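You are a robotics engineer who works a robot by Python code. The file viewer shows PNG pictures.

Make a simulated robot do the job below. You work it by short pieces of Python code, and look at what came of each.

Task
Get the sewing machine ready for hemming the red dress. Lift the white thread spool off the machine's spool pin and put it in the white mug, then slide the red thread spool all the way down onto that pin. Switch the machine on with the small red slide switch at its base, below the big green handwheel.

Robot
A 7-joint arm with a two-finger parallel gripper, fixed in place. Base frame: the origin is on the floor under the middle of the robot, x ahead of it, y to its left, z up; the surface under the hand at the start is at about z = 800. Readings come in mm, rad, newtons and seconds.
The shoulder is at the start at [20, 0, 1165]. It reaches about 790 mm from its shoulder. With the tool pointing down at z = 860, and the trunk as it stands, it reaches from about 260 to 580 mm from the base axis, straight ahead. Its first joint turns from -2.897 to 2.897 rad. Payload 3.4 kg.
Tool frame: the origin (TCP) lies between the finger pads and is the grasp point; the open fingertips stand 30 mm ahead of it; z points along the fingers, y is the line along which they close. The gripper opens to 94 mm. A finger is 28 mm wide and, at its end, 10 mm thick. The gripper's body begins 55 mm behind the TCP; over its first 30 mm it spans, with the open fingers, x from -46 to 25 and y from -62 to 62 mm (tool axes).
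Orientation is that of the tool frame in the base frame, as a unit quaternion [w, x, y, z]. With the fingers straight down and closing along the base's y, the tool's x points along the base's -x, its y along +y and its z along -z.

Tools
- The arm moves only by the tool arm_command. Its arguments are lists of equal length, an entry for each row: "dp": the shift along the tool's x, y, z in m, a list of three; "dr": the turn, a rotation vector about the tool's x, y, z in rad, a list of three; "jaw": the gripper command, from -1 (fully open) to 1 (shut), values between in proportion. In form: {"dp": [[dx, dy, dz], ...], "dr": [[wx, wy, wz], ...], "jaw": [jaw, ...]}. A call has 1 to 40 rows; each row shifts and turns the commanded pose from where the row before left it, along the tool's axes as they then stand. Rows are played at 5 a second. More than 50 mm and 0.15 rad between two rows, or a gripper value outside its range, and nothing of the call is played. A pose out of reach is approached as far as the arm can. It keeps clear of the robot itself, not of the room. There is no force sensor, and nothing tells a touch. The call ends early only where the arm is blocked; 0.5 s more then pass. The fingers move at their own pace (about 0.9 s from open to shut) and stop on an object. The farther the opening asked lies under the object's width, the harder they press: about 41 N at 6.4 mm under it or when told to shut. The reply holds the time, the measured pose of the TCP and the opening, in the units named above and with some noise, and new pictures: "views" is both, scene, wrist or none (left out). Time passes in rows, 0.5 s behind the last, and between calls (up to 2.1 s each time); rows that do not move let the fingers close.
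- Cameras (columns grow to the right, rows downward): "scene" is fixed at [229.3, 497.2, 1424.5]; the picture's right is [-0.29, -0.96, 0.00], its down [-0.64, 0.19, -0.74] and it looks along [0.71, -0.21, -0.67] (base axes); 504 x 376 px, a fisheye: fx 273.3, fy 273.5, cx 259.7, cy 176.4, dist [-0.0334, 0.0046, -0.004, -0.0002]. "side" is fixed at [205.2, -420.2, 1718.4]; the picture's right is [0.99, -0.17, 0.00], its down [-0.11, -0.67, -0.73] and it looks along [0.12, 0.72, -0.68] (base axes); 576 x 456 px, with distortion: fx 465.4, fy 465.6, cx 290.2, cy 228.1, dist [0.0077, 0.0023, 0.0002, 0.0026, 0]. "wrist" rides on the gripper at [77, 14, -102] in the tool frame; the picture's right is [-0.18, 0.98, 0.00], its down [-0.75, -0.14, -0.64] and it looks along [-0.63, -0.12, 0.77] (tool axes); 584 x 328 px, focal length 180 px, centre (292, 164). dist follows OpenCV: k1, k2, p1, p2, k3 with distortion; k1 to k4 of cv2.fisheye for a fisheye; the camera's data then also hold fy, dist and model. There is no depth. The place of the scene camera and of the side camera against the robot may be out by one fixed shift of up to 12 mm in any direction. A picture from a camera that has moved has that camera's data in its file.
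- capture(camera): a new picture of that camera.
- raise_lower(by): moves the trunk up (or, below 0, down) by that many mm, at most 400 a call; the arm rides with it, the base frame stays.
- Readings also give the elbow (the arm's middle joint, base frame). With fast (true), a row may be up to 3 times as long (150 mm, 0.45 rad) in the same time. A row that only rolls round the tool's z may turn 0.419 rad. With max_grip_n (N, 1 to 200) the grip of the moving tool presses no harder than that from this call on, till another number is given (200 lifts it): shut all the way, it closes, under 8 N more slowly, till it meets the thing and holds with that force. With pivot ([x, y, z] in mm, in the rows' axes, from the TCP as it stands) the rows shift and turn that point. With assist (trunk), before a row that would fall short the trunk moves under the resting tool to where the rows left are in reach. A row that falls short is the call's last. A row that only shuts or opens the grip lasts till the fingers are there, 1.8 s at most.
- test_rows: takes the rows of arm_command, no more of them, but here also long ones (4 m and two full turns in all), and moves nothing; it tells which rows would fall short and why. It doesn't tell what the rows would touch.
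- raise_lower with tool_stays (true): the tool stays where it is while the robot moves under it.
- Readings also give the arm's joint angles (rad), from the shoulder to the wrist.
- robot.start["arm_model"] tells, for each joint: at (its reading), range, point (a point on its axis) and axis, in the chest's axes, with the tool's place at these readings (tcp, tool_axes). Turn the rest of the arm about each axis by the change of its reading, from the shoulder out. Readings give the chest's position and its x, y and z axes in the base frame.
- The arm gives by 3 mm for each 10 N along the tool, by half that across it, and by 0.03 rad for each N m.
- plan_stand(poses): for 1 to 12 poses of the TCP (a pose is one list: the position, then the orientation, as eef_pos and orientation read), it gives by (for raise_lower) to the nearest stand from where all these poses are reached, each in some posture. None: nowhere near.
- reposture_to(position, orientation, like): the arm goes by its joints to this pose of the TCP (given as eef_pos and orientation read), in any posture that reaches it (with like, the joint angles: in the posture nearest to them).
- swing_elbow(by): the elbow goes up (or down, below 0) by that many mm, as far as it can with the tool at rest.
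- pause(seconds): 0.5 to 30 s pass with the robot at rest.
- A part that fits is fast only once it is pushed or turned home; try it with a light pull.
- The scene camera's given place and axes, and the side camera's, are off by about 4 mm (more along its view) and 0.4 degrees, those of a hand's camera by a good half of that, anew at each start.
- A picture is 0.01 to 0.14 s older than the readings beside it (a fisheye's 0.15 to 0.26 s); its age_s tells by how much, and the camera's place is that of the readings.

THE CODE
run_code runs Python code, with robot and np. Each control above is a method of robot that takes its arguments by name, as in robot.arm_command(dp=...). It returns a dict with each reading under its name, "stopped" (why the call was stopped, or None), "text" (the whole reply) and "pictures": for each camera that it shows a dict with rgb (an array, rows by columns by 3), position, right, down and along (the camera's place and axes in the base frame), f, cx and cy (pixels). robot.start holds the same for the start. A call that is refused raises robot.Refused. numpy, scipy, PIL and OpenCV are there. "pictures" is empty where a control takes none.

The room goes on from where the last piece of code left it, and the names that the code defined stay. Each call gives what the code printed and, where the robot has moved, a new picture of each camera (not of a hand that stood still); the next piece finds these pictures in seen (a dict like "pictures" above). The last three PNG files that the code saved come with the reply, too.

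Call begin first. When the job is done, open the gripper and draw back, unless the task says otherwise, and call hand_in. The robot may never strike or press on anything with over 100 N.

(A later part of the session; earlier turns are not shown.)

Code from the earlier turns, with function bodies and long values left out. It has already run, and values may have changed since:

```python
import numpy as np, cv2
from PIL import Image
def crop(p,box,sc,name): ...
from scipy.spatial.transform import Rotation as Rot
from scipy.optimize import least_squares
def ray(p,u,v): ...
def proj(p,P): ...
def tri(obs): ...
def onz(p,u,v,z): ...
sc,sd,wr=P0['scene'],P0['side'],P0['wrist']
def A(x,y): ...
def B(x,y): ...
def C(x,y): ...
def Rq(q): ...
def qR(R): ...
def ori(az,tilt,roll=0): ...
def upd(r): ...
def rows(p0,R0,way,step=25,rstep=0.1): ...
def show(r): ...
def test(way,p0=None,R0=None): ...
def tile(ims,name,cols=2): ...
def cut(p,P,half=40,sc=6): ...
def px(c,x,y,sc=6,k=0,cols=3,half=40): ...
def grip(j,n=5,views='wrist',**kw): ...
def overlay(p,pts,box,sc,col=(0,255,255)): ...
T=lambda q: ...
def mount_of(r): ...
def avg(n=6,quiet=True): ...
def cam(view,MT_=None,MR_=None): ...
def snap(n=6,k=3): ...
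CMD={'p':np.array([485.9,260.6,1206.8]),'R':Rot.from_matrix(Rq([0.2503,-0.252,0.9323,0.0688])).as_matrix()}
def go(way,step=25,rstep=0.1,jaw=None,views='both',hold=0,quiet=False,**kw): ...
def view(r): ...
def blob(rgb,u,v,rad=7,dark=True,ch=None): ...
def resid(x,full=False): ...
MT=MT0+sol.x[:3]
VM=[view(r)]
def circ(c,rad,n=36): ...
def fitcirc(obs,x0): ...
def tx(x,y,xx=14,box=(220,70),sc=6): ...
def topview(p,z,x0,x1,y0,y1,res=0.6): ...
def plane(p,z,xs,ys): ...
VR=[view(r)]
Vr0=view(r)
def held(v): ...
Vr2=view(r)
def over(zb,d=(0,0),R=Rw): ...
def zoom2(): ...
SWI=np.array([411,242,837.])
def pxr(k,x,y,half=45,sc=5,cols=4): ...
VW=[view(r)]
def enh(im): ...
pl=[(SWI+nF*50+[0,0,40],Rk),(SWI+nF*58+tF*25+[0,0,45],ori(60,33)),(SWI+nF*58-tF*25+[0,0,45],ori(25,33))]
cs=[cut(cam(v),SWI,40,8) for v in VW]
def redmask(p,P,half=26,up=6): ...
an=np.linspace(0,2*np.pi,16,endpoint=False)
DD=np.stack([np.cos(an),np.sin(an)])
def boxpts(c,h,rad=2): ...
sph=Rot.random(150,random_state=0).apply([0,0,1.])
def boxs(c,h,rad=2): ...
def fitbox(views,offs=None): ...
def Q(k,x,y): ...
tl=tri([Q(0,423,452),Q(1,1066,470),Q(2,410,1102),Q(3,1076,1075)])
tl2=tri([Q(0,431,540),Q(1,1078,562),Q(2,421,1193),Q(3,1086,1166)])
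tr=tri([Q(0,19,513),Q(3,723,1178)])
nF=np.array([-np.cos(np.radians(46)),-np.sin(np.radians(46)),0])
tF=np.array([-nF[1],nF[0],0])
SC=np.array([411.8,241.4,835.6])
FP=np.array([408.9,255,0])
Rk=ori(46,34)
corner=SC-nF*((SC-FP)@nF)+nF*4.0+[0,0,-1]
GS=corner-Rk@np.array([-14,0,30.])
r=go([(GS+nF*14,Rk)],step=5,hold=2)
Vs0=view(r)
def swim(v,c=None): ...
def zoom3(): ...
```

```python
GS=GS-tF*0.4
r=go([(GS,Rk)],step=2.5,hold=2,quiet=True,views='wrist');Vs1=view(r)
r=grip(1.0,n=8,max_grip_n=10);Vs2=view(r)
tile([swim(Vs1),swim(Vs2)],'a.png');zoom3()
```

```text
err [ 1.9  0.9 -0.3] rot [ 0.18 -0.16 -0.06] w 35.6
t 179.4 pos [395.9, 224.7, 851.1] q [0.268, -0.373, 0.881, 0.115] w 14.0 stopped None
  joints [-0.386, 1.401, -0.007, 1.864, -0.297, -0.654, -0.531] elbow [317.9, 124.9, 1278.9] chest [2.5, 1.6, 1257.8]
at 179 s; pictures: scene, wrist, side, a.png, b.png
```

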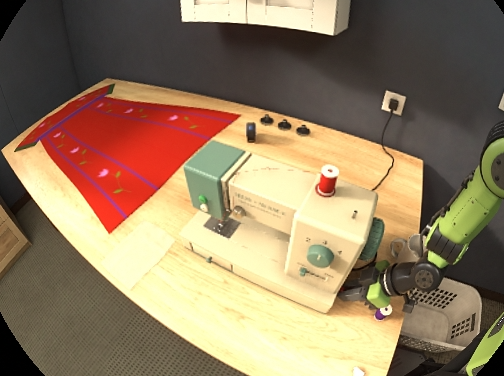

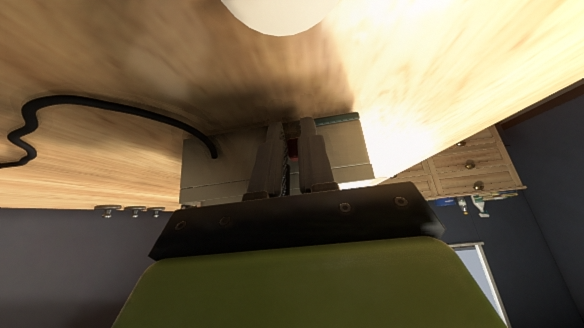

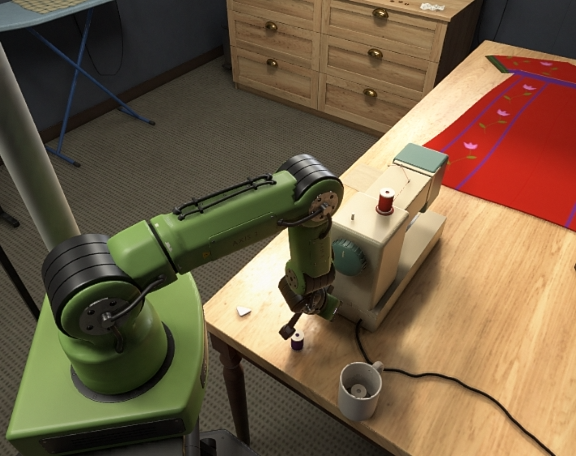

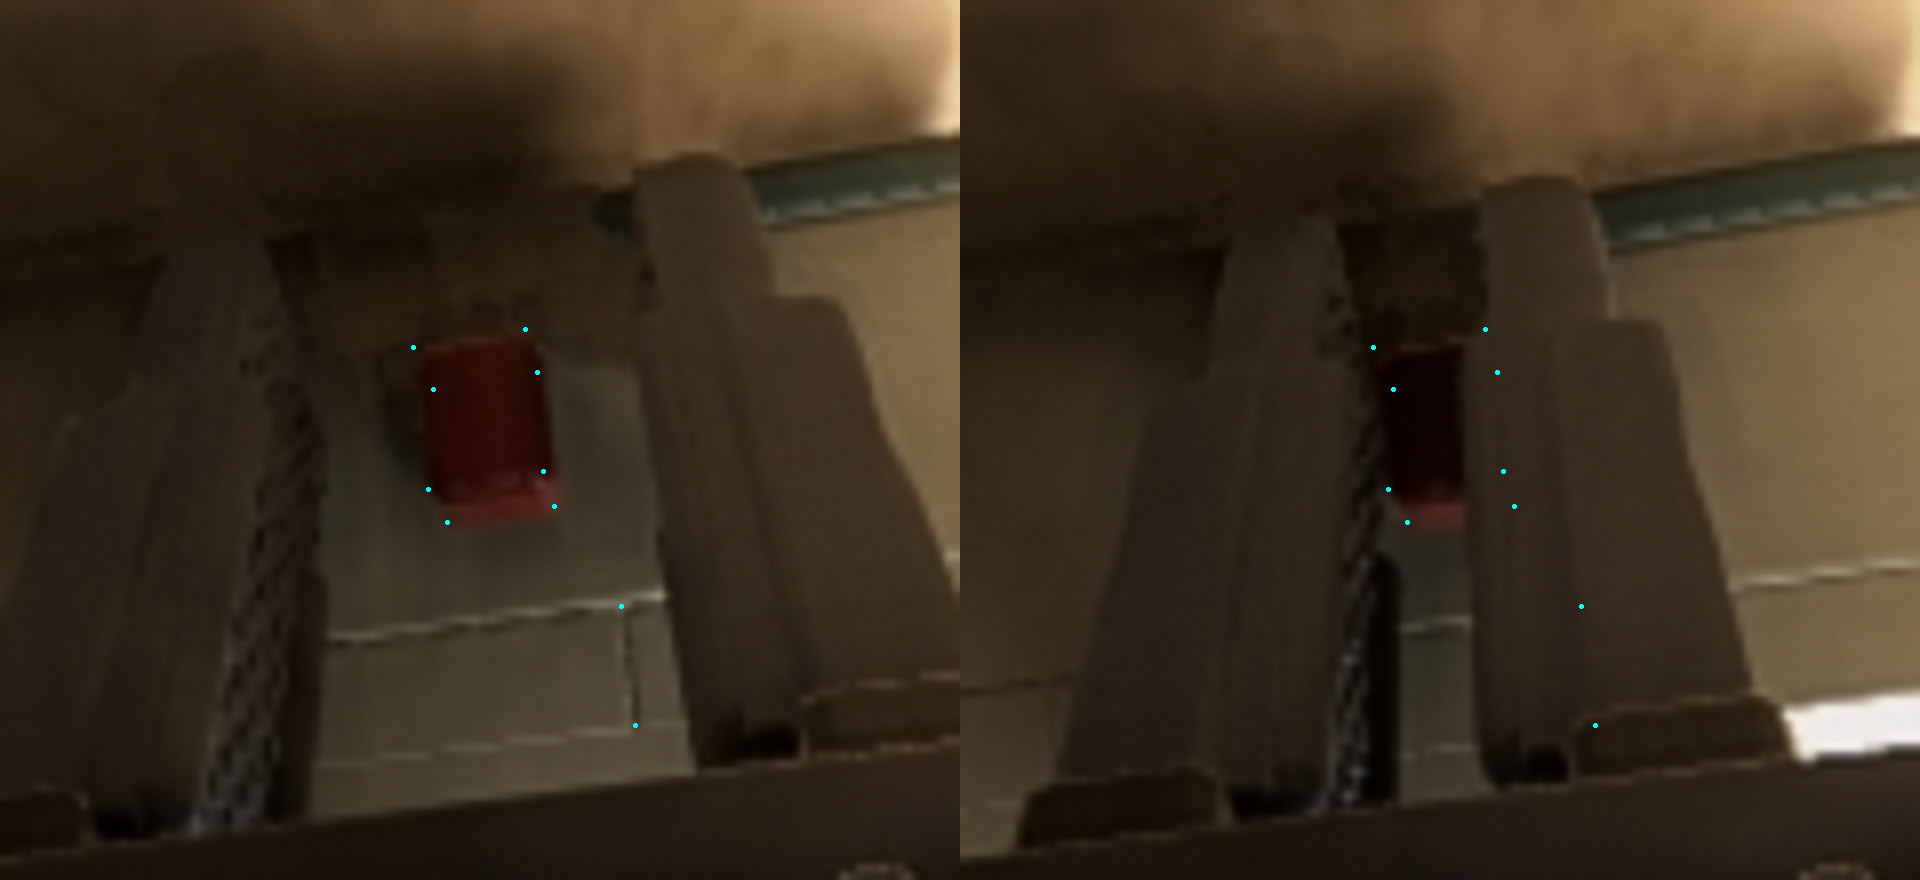

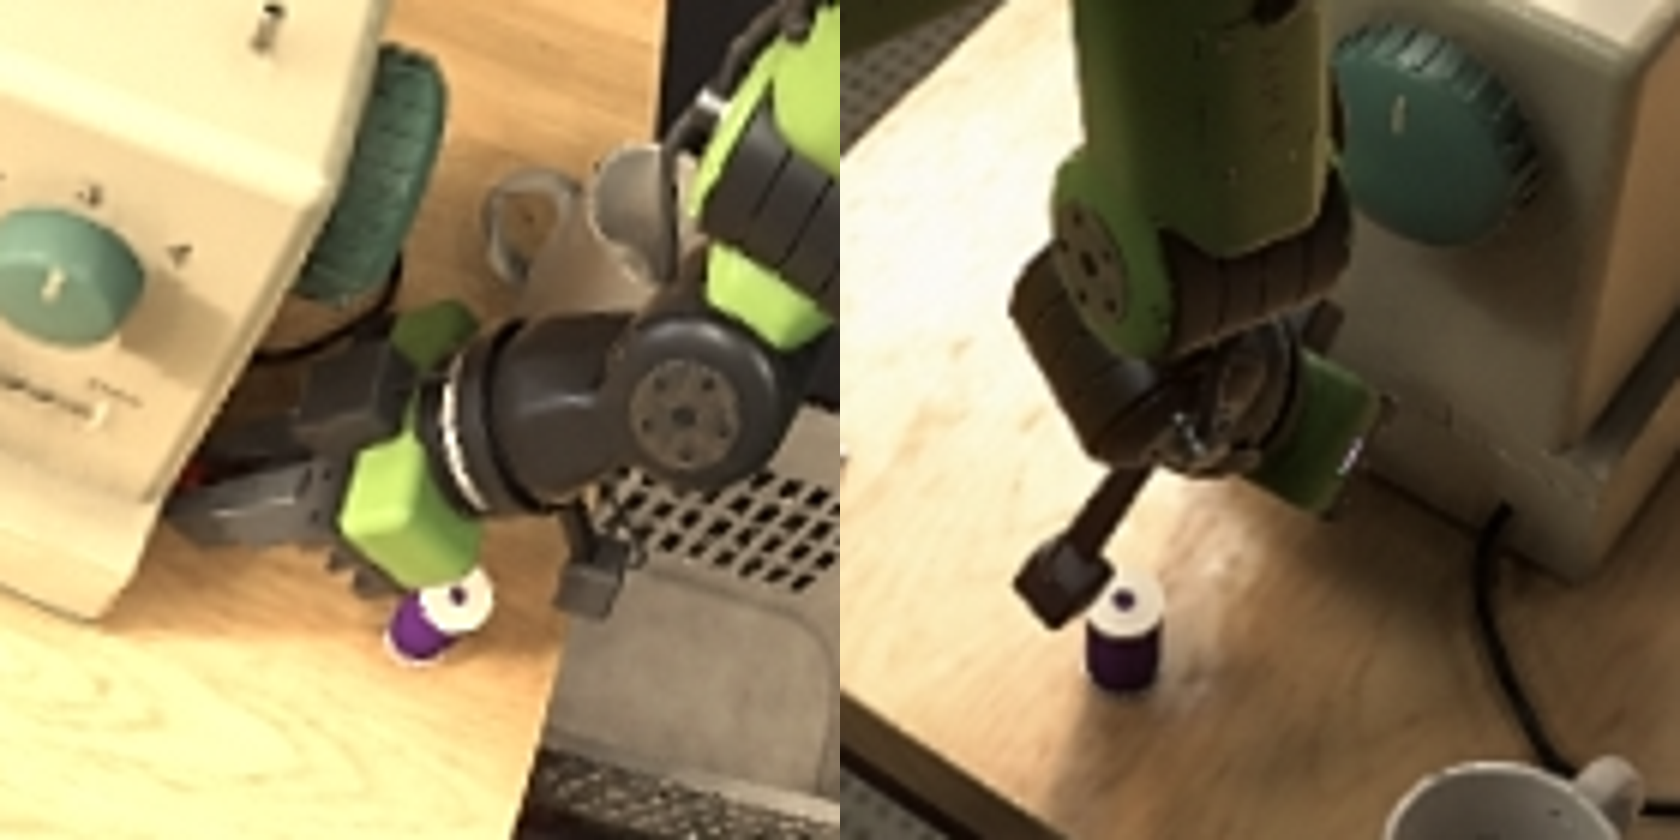

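```python
def shift(a,b,box):
    x0,y0,x1,y1=box
    ga=np.log(a.astype(np.float32).mean(2)+10);gb=np.log(b.astype(np.float32).mean(2)+10)
    up=8;m=22
    A_=cv2.resize(ga[y0:y1,x0:x1],None,fx=up,fy=up,interpolation=cv2.INTER_CUBIC)
    B_=cv2.resize(gb[y0-m:y1+m,x0-m:x1+m],None,fx=up,fy=up,interpolation=cv2.INTER_CUBIC)
    c=cv2.matchTemplate(B_,A_,cv2.TM_CCOEFF_NORMED);_,mx,_,loc=cv2.minMaxLoc(c)
    return round(loc[0]/up-m,2),round(loc[1]/up-m,2),round(mx,2)
def probe(d):
    r=go([(GS+d,Rk)],step=0.7,hold=2,quiet=True,views='wrist');v=view(r)
    cor=np.array([378.,293,815]);cab=np.array([462,200,832.])
    print('d',(d@tF).round(1),d[2],'corner',shift(Vs2['rgb'],v['rgb'],(345,106,372,135)),'exp',(proj(cam(v),cor)-proj(cam(Vs2),cor)).round(2),'cable',shift(Vs2['rgb'],v['rgb'],(195,135,226,165)),'exp',(proj(cam(v),cab)-proj(cam(Vs2),cab)).round(2))
    return v
for k in (1.5,3.0): v=probe(tF*k)
tile([swim(Vs2),swim(v)],'a.png')
```

```text
err [ 0.6  1.7 -0.4] rot [ 0.04  0.18 -0.06] w 14.0
d 1.5 0.0 corner (0.25, 0.0, 1.0) exp [ 1.66 -0.28] cable (0.25, 0.0, 1.0) exp [ 1.5  -0.24]
  err [ 1.5  0.2 -0.2] rot [ 0.04  0.18 -0.06] w 14.0
d 3.0 0.0 corner (1.88, -0.25, 1.0) exp [ 3.32 -0.56] cable (1.75, -0.25, 0.99) exp [ 3.   -0.47]
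at 182 s; pictures: scene, wrist, side, a.png
```

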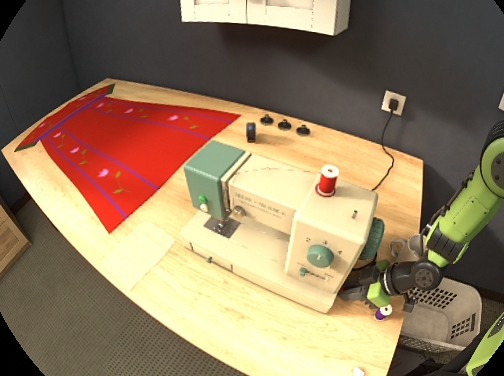

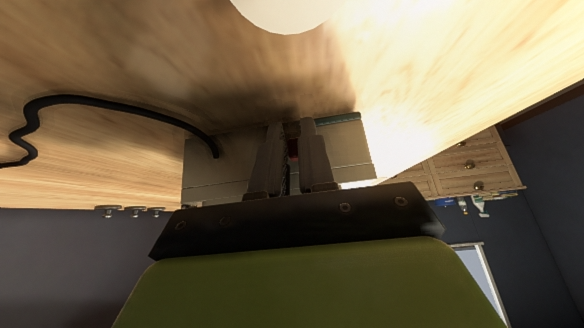

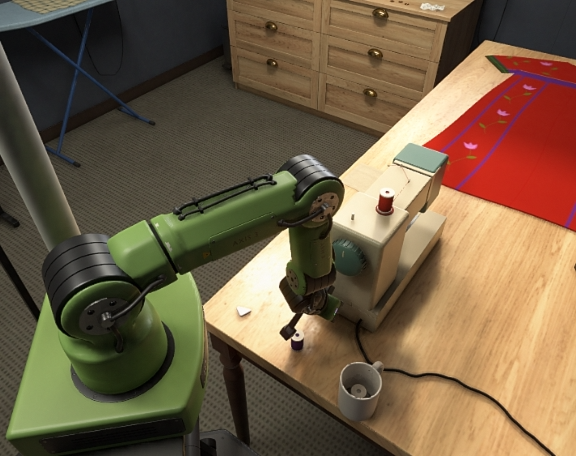

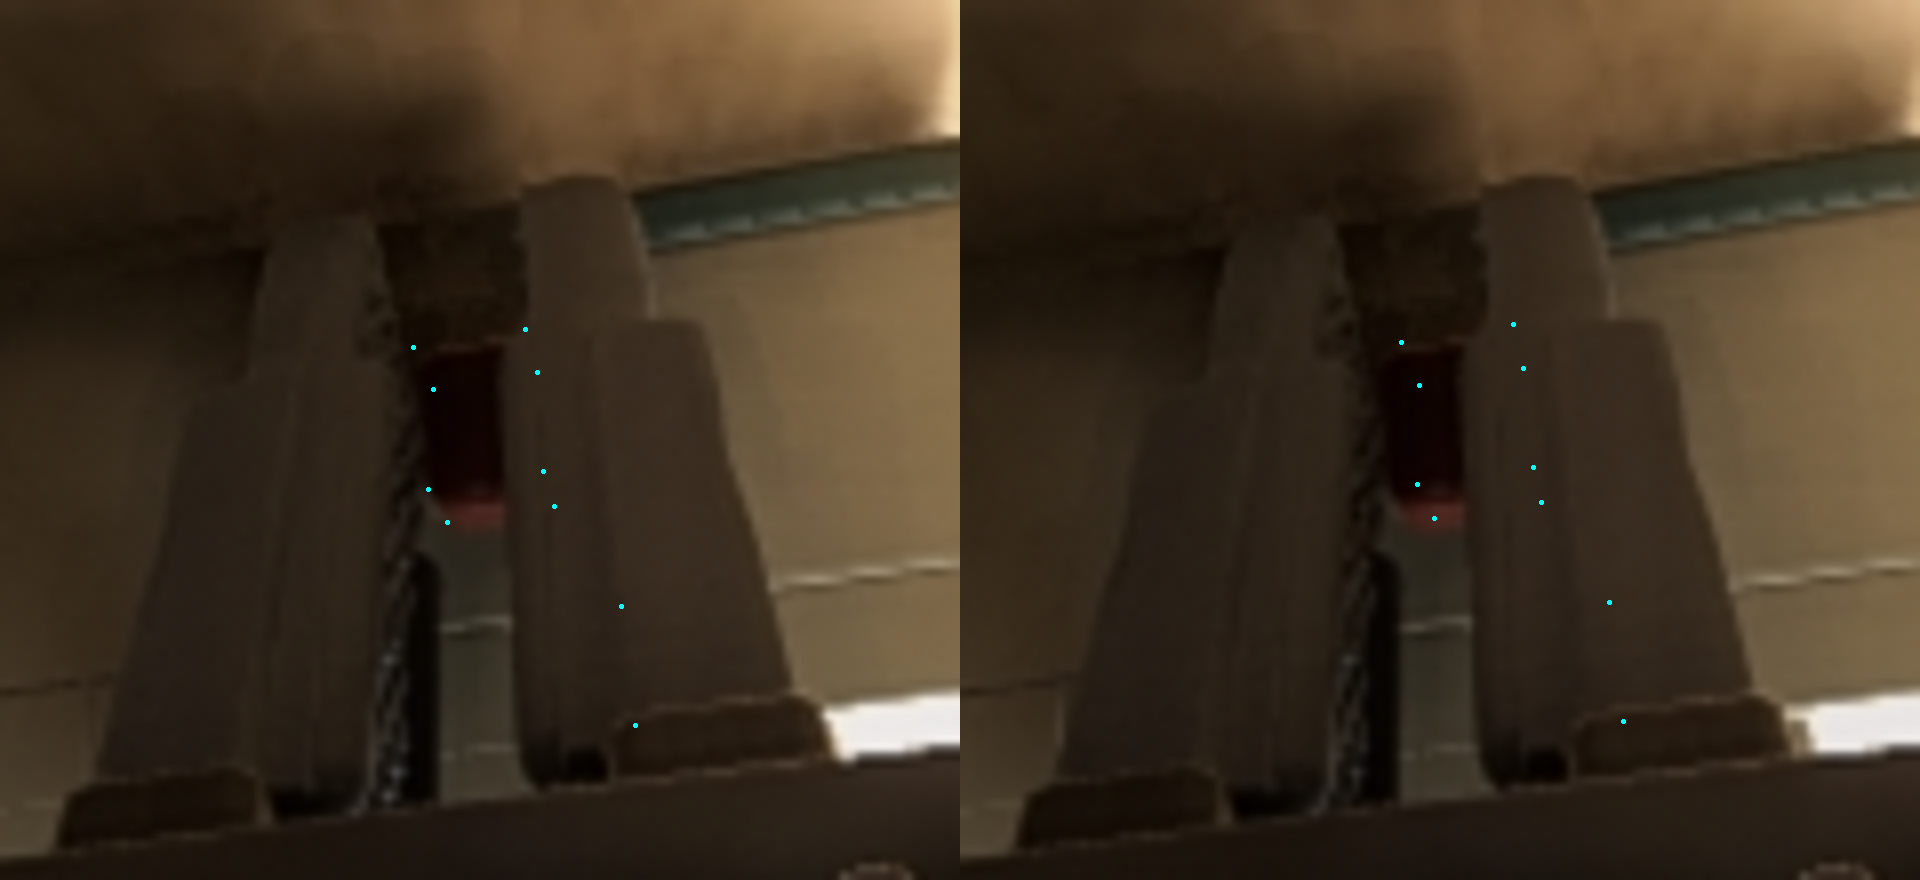

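```python
cor=np.array([378.,293,815])
def act(v):
    sx=shift(Vs2['rgb'],v['rgb'],(345,106,372,135));return sx[0]/1.107,sx[2]
last=act(v)[0];k=3.0
while k<17:
    k+=1.5
    v=probe(tF*k);a,q=act(v);print('   cmd',k,'actual',round(a,2),'lag',round(k-a,2))
    if k-a>2.6 or q<0.85: break
KS=k
tile([swim(Vs2),swim(v)],'a.png')
```

```text
err [1.3 1.2 0.1] rot [ 0.04  0.18 -0.06] w 14.0
d 4.5 0.0 corner (4.62, -0.75, 1.0) exp [ 4.99 -0.83] cable (4.12, -0.75, 0.99) exp [ 4.51 -0.71]
   cmd 4.5 actual 4.17 lag 0.33
  err [1.6 0.9 0.1] rot [ 0.04  0.18 -0.06] w 14.0
d 6.0 0.0 corner (6.5, -1.0, 1.0) exp [ 6.66 -1.11] cable (5.88, -1.0, 0.99) exp [ 6.02 -0.95]
   cmd 6.0 actual 5.87 lag 0.13
  err [ 1.1  0.2 -0.8] rot [ 0.04  0.18 -0.06] w 14.0
d 7.5 0.0 corner (7.88, -1.12, 1.0) exp [ 8.33 -1.39] cable (7.12, -1.25, 0.99) exp [ 7.53 -1.19]
   cmd 7.5 actual 7.12 lag 0.38
  err [ 1.   0.4 -1.3] rot [ 0.04  0.18 -0.06] w 14.0
d 9.0 0.0 corner (9.88, -1.62, 1.0) exp [10.01 -1.67] cable (9.0, -1.62, 0.98) exp [ 9.04 -1.43]
   cmd 9.0 actual 8.93 lag 0.07
  err [ 2.   0.9 -0.1] rot [ 0.04  0.18 -0.06] w 14.0
d 10.5 0.0 corner (11.38, -1.88, 1.0) exp [11.69 -1.95] cable (10.25, -1.75, 0.98) exp [10.56 -1.67]
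   cmd 10.5 actual 10.28 lag 0.22
  err [ 2.4 -0.1  0.8] rot [ 0.04  0.18 -0.06] w 14.0
d 12.0 0.0 corner (13.5, -2.12, 1.0) exp [13.38 -2.24] cable (12.12, -2.12, 0.98) exp [12.08 -1.91]
   cmd 12.0 actual 12.2 lag -0.2
  err [-0.3  0.8 -1.2] rot [-0.03  0.15 -0.19] w 14.0
d 13.5 0.0 corner (14.62, -2.25, 1.0) exp [15.06 -2.52] cable (13.0, -2.38, 0.97) exp [13.61 -2.15]
   cmd 13.5 actual 13.21 lag 0.29
  err [ 1.5  1.4 -0.3] rot [-0.03  0.15 -0.19] w 14.0
d 15.0 0.0 corner (15.75, -2.5, 0.99) exp [16.76 -2.8 ] cable (14.0, -2.5, 0.98) exp [15.14 -2.4 ]
   cmd 15.0 actual 14.23 lag 0.77
  err [ 0.5  2.5 -0.3] rot [ 0.07  0.19 -0.16] w 14.0
d 16.5 0.0 corner (15.62, -2.5, 0.99) exp [18.45 -3.09] cable (14.0, -2.38, 0.98) exp [16.67 -2.64]
   cmd 16.5 actual 14.11 lag 2.39
  err [-0.5  3.4 -0.3] rot [-0.01  0.4   0.2 ] w 14.0
d 18.0 0.0 corner (15.5, -2.5, 0.99) exp [20.15 -3.37] cable (13.88, -2.38, 0.97) exp [18.2  -2.88]
   cmd 18.0 actual 14.0 lag 4.0
at 193 s; pictures: scene, wrist, side, a.png
```

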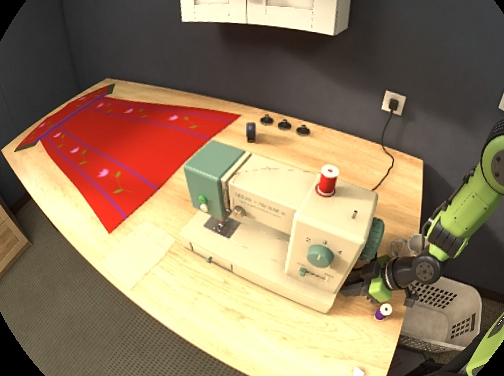

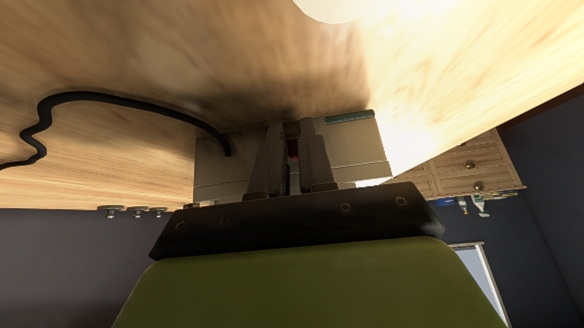

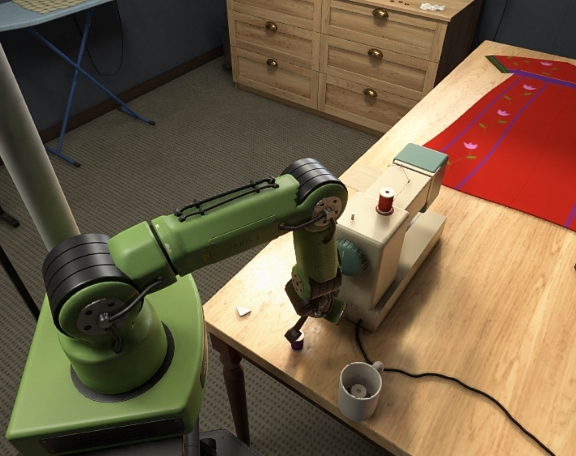

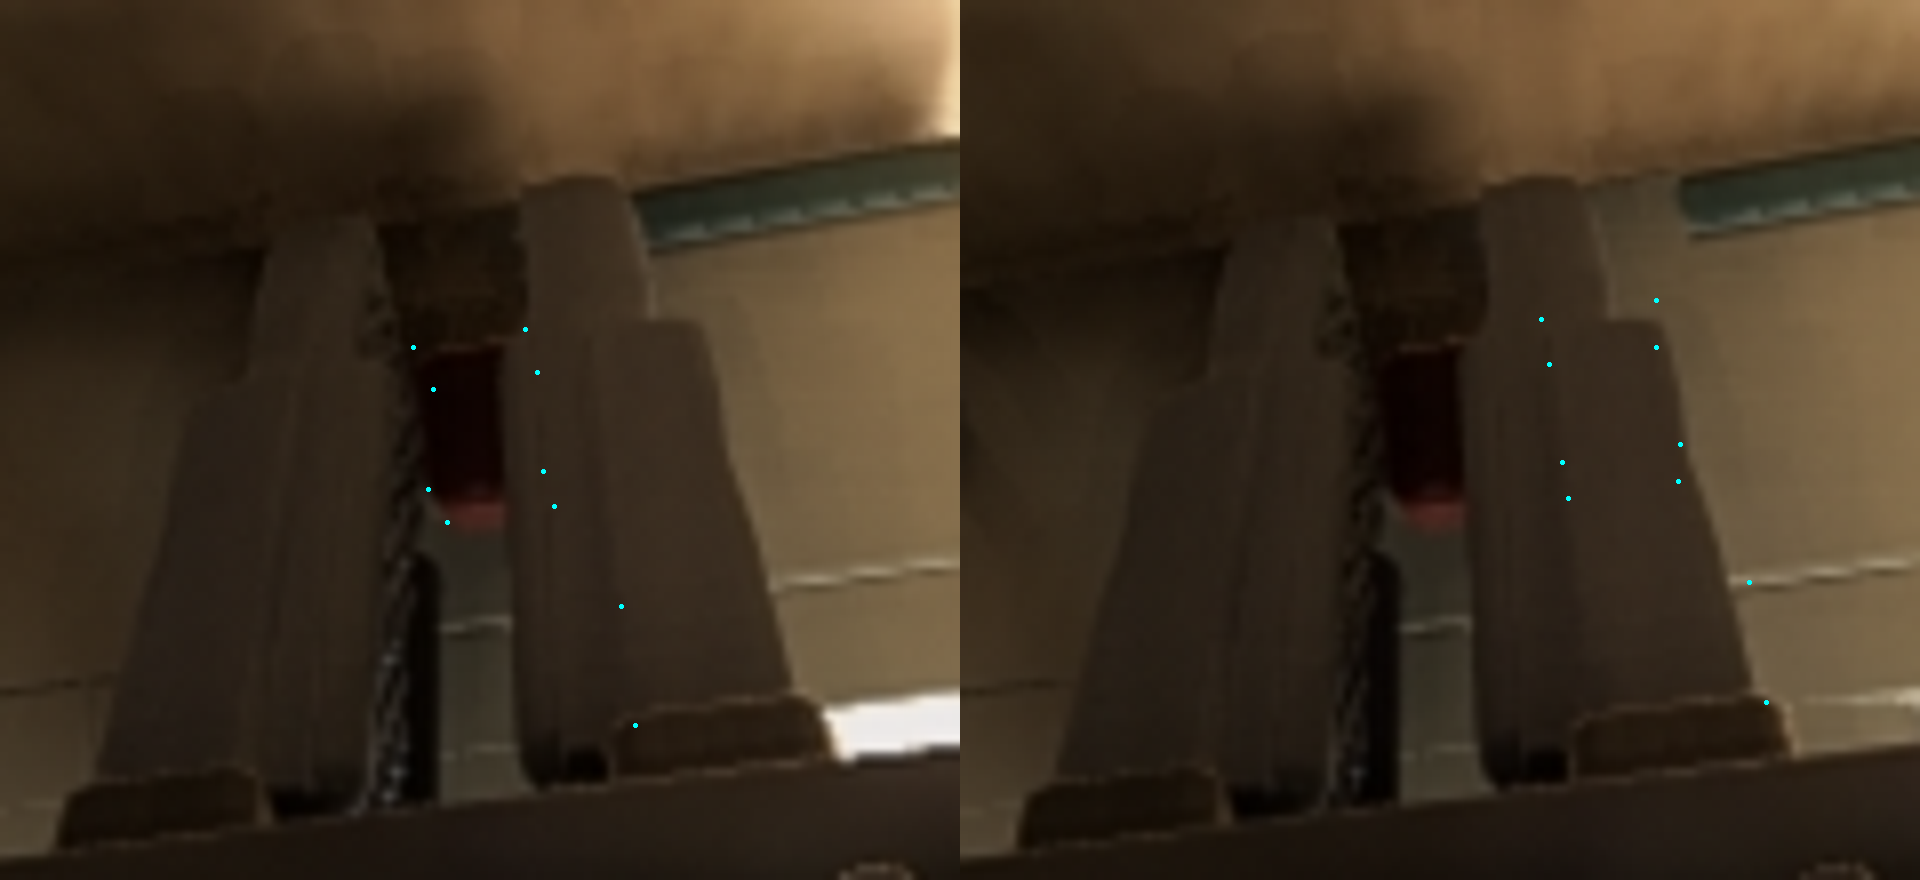

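```python
r=go([(GS+tF*14.8,Rk)],step=1,hold=1,quiet=True,views='none')
r=grip(0.2,n=5)
r=go([(GS+tF*14.8+nF*18+[0,0,8],Rk)],step=4,quiet=True,views='none')
r=go([(SWI+nF*50+[0,0,40],ori(45.7,38))],step=8,hold=2,jaw=-0.6);Vend=view(r)
tile([enh(cut(cam(v),SWI,45,8)[0].rotate(180)) for v in (VW[1],Vend)],'a.png')
a=robot.capture(camera='scene')['pictures']['scene']
tile([Image.fromarray(p['rgb']).crop((170,130,390,320)).resize((880,760),Image.BICUBIC) for p in (sc,a)],'b.png')
```

```text
err [ 1.7  1.3 -0.3] rot [0.02 0.41 0.1 ] w 14.0
t 196.5 pos [406.2, 214.5, 851.2] q [0.273, -0.374, 0.879, 0.115] w 37.8 stopped None
  joints [-0.353, 1.407, -0.024, 1.843, -0.339, -0.637, -0.576] elbow [321.0, 108.3, 1279.4] chest [2.7, 1.6, 1257.8]
  err [ 1.7 -0.1 -0.6] rot [ 0.25 -0.4   0.06] w 37.8
t 199.3 pos [378.7, 206.3, 877.0] q [0.301, -0.366, 0.872, 0.124] w 74.7 stopped None
  joints [-0.318, 1.365, -0.017, 2.04, -0.45, -0.824, -0.721] elbow [326.6, 96.4, 1287.8] chest [2.6, 1.5, 1257.8]
  err [2.4 0.3 0. ] rot [-0.17 -0.16 -0.24] w 74.7
at 199 s; pictures: scene, wrist, side, a.png, b.png
```

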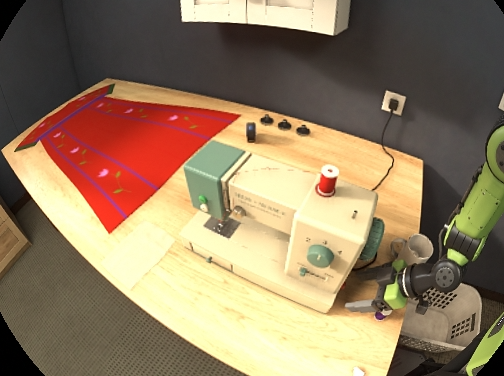

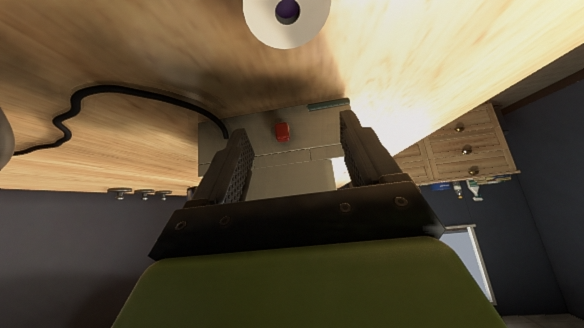

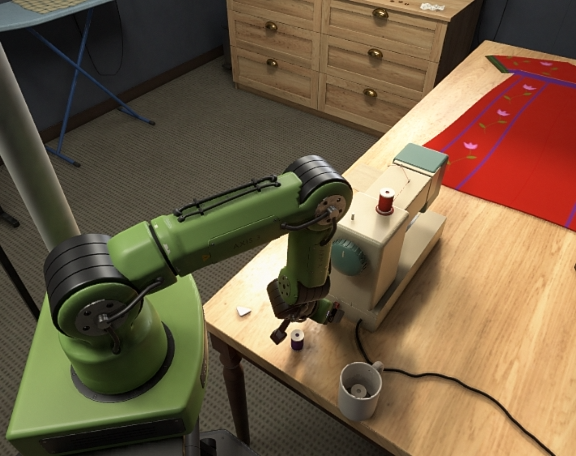

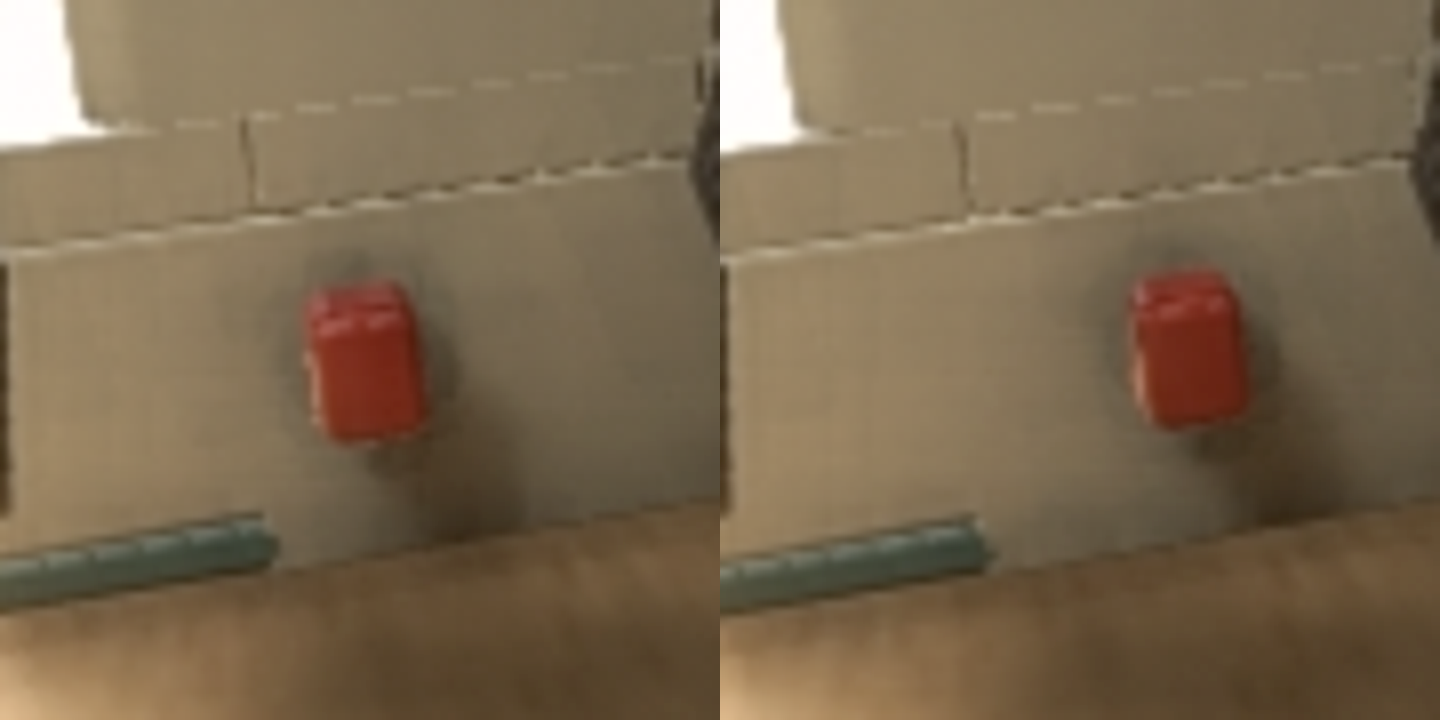

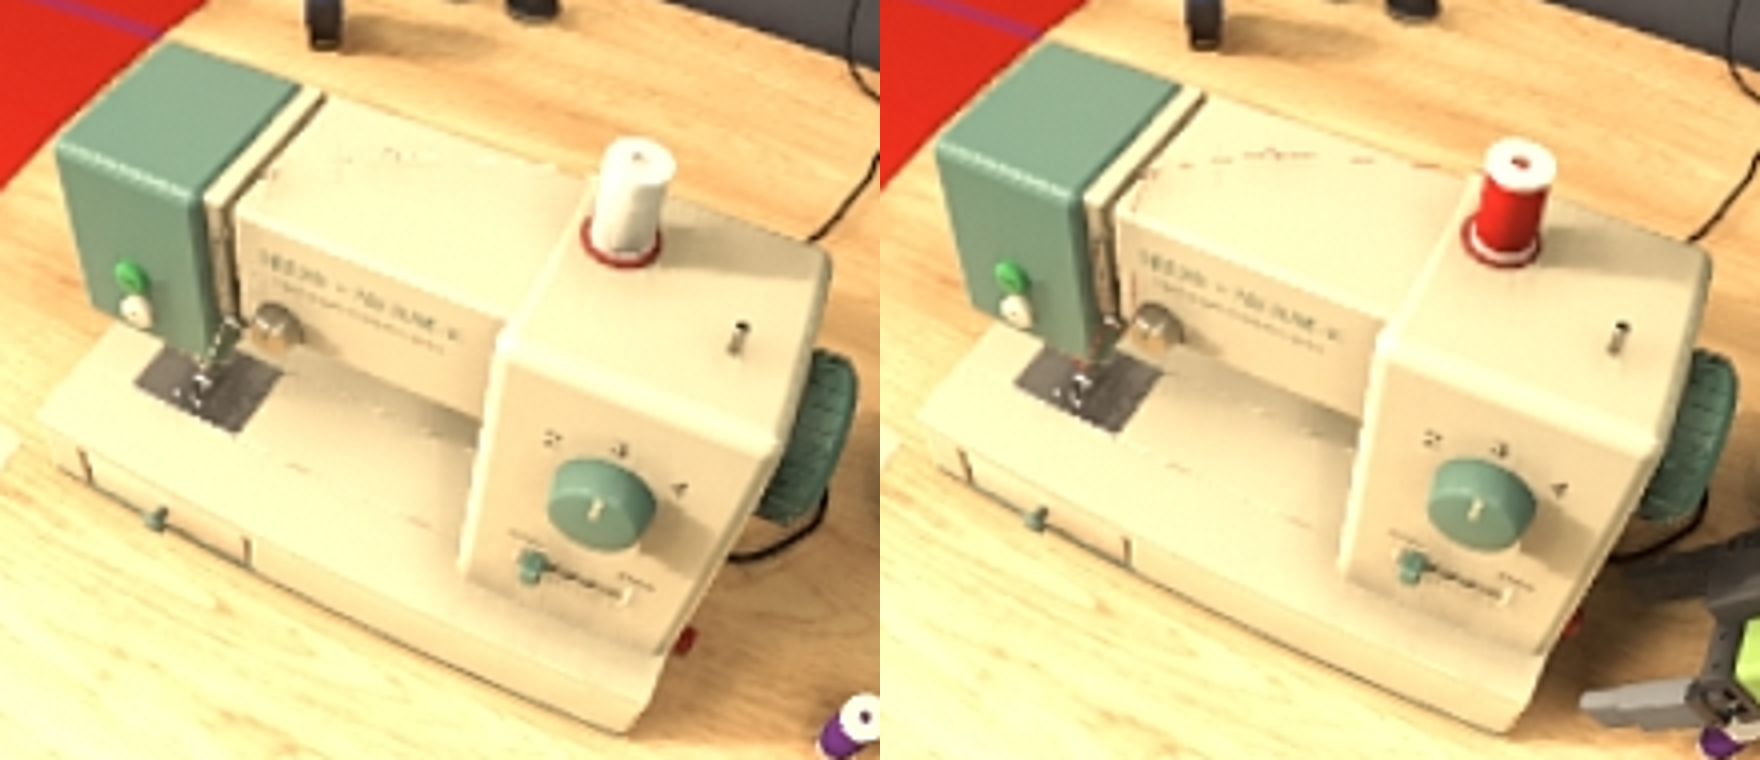

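```python
way=[(np.array([325,195,930.]),ori(45.7,27)),(np.array([285,250,1000.]),ori(45.7,15)),(np.array([290,265,1200.]),ori(42,18)),(np.array([340,120,1330.]),ori(15,10))]
test(way,CMD['p'],CMD['R'])
r=go(way[:1],step=12,quiet=True,views='none')
r=go(way[1:],jaw=-1.0,hold=2)
def avgcap(c,n=4): return np.mean([robot.capture(camera=c)['pictures'][c]['rgb'].astype(float) for i in range(n)],0)
a=avgcap('scene');b=avgcap('side')
def dif(x,y):
    y=y.astype(float);g=np.median((x+5)/(y+5));return np.clip(np.abs(x/g-y)*4,0,255).astype(np.uint8)
I=lambda x,box,k:Image.fromarray(x.astype(np.uint8)).crop(box).resize(((box[2]-box[0])*k,(box[3]-box[1])*k),Image.BICUBIC)
tile([I(sd['rgb'],(225,130,465,430),3),I(b,(225,130,465,430),3),I(dif(b,sd['rgb']),(225,130,465,430),3)],'a.png',3)
tile([I(dif(a,sc['rgb']),(0,60,504,376),3)],'b.png',1)
```

```text
every row is in reach
  err [ 1.5 -0.5 -0.5] rot [ 0.1  -0.31 -0.21] w 74.7
t 206.2 pos [340.3, 119.3, 1328.5] q [0.087, -0.131, 0.987, 0.013] w 94.0 stopped None
  joints [-0.574, 0.045, -0.222, 1.833, 0.002, 1.087, 0.087] elbow [63.9, 18.3, 1575.0] chest [1.0, 1.7, 1255.4]
  err [ 0.3 -0.7 -1.5] rot [ 0.18 -0.05  0.14] w 94.0
at 206 s; pictures: scene, wrist, side, b.png
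```

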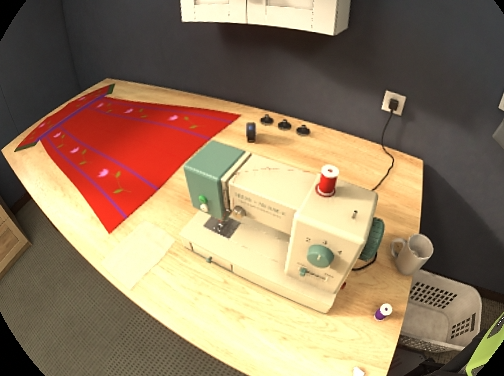

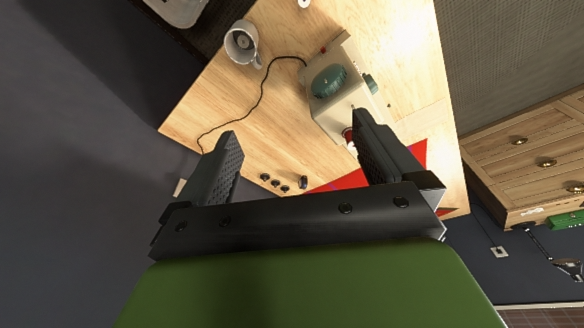

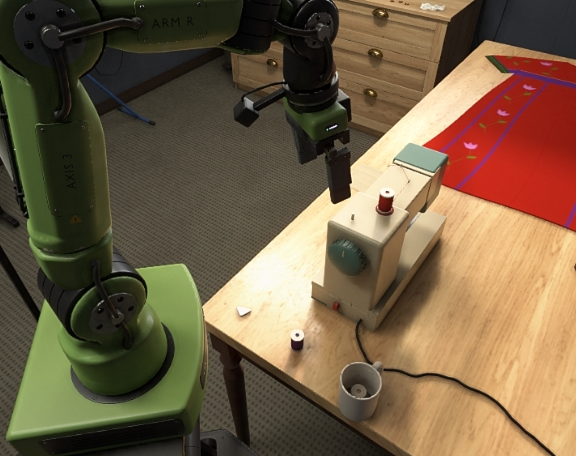

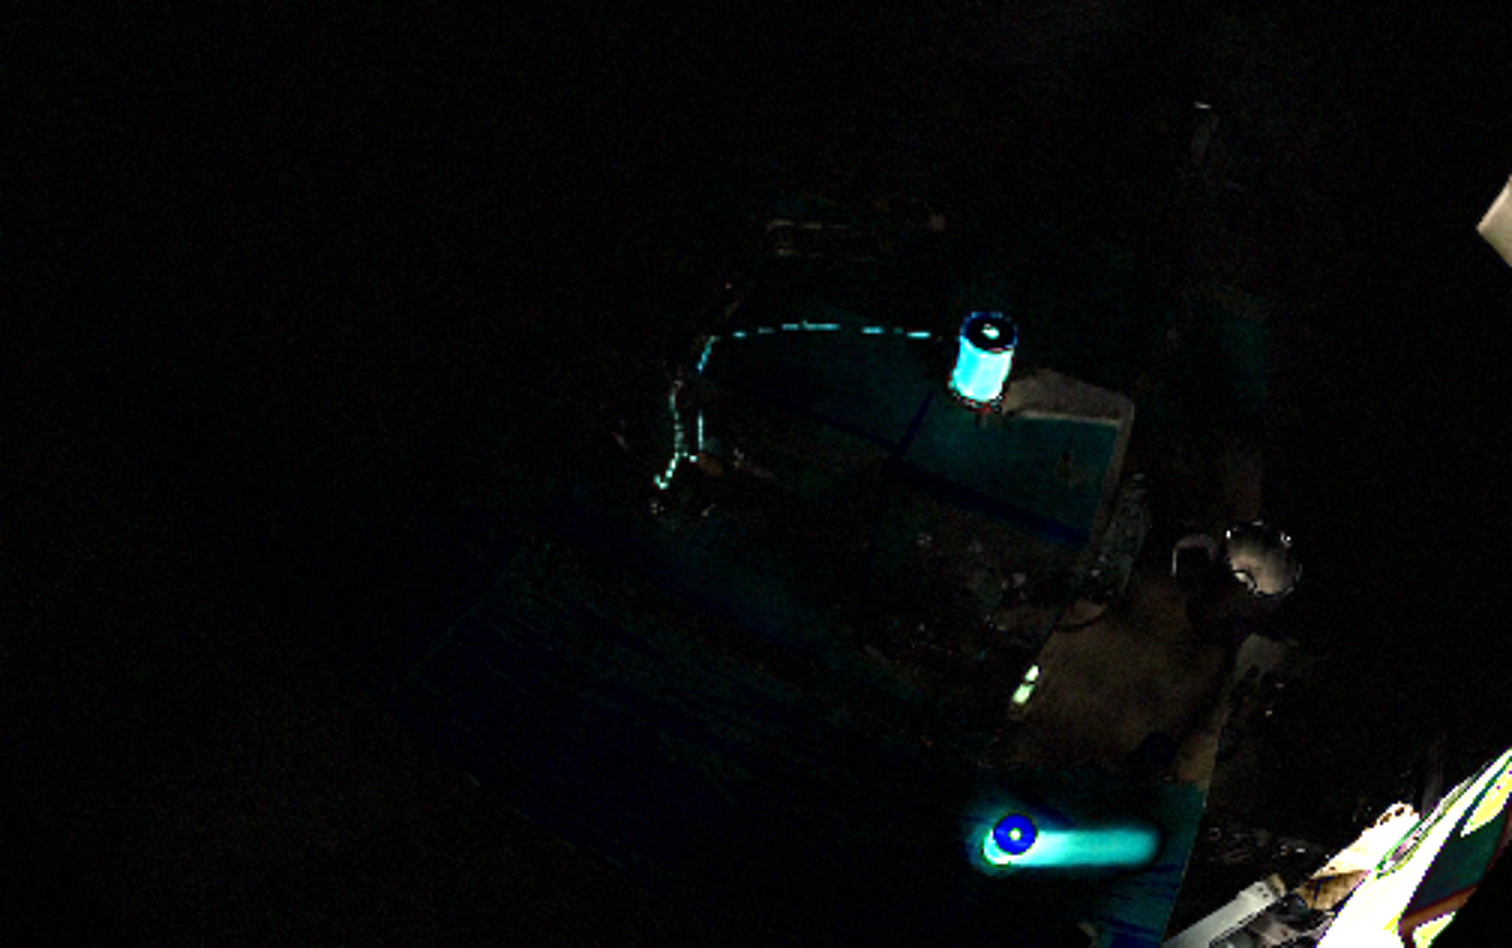

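```python
tile([I(sd['rgb'],(225,130,465,430),2),I(b,(225,130,465,430),2),I(dif(b,sd['rgb']),(225,130,465,430),2)],'c.png',3)
print('needle plate',onz(sc,221,226,868),'head corner',tri([A(190,236),B(697,117)]))
tile([I(Vr2['rgb'],(240,120,360,220),6).rotate(180),I(VR[3]['rgb'],(240,90,400,220),5).rotate(180)],'d.png')
```

```text
needle plate [662.3 470.4 868. ] head corner (array([ 610.2,  465.2, 1074.4]), [3.1, 3.1])
at 206 s; pictures: c.png, d.png
```

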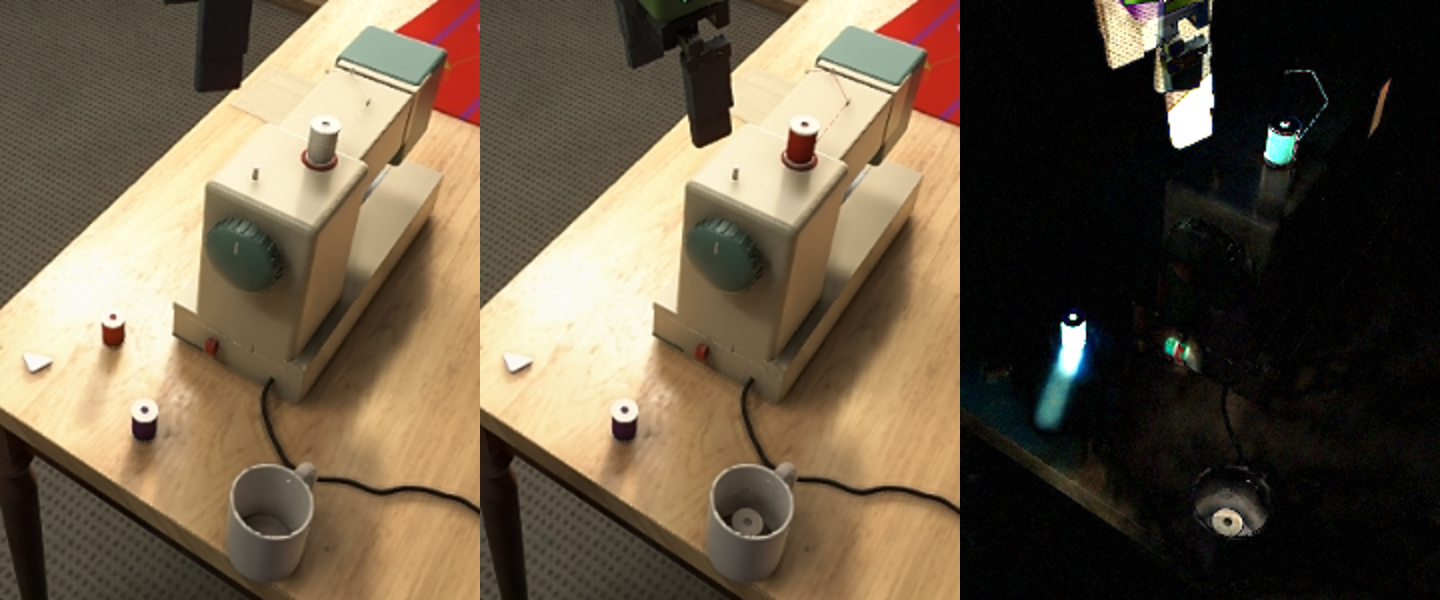

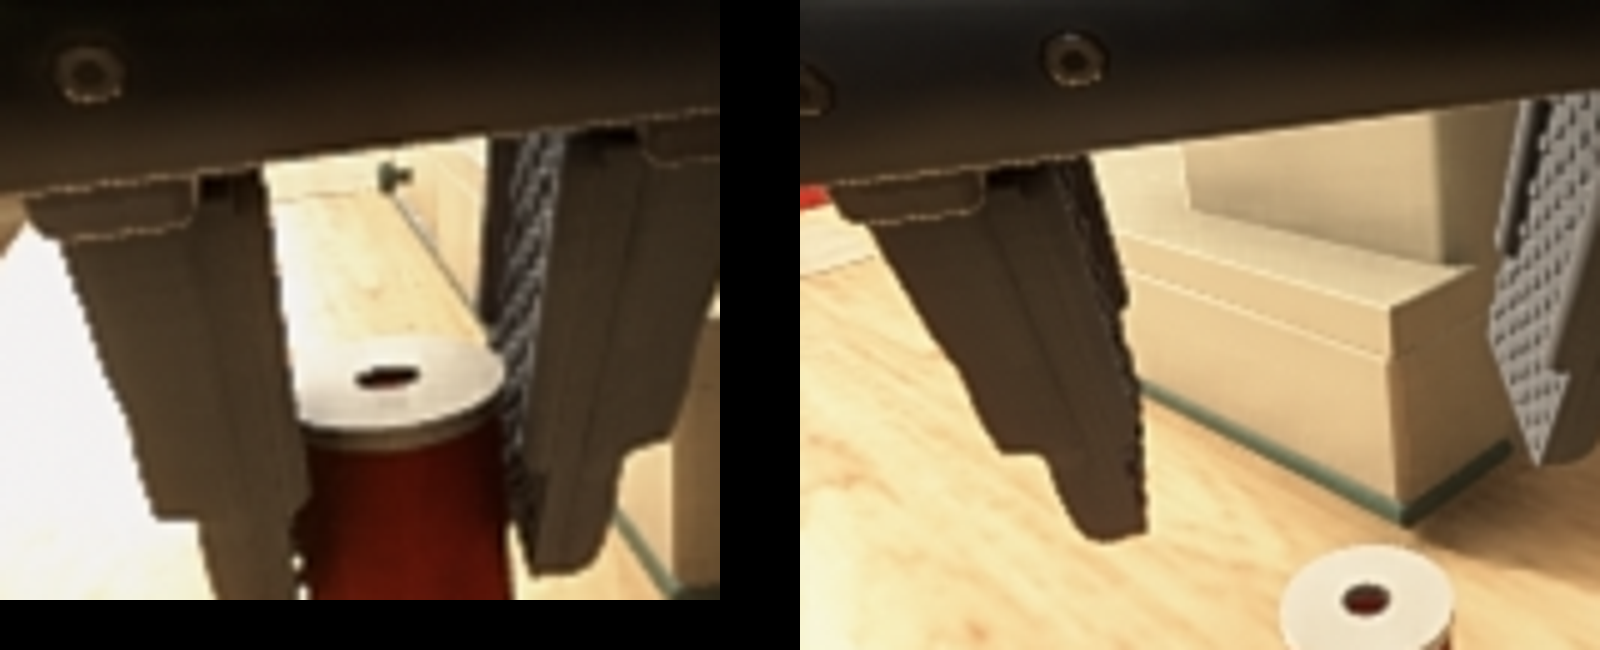

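```python
Rl=ori(28,55);Pl=np.array([350,440,915.])
way=[(np.array([290,280,1230.]),ori(42,18)),(np.array([290,380,1130.]),ori(42,22)),(np.array([320,420,980.]),ori(36,35)),(Pl,Rl)]
dp,dr=rows(CMD['p'],CMD['R'],way,50,0.15)
t=robot.test_rows(dp=dp,dr=dr,jaw=[-1]*len(dp))['text'];print(t)
if t.startswith('every'):
    r=go(way,step=20,hold=2);Vl=view(r)
    I(Vl['rgb'],(200,100,380,220),7).rotate(180).save('e.png')
```

```text
every row is in reach
t 212.7 pos [351.8, 439.5, 913.0] q [0.448, -0.213, 0.861, 0.113] w 94.0 stopped None
  joints [-1.199, 1.436, 0.017, 1.525, 0.688, -0.538, 0.846] elbow [134.6, 303.2, 1264.5] chest [1.5, 2.9, 1255.1]
  err [ 1.8 -0.5 -2. ] rot [ 0.2   0.07 -0.1 ] w 94.0
at 213 s; pictures: scene, wrist, side, e.png
```

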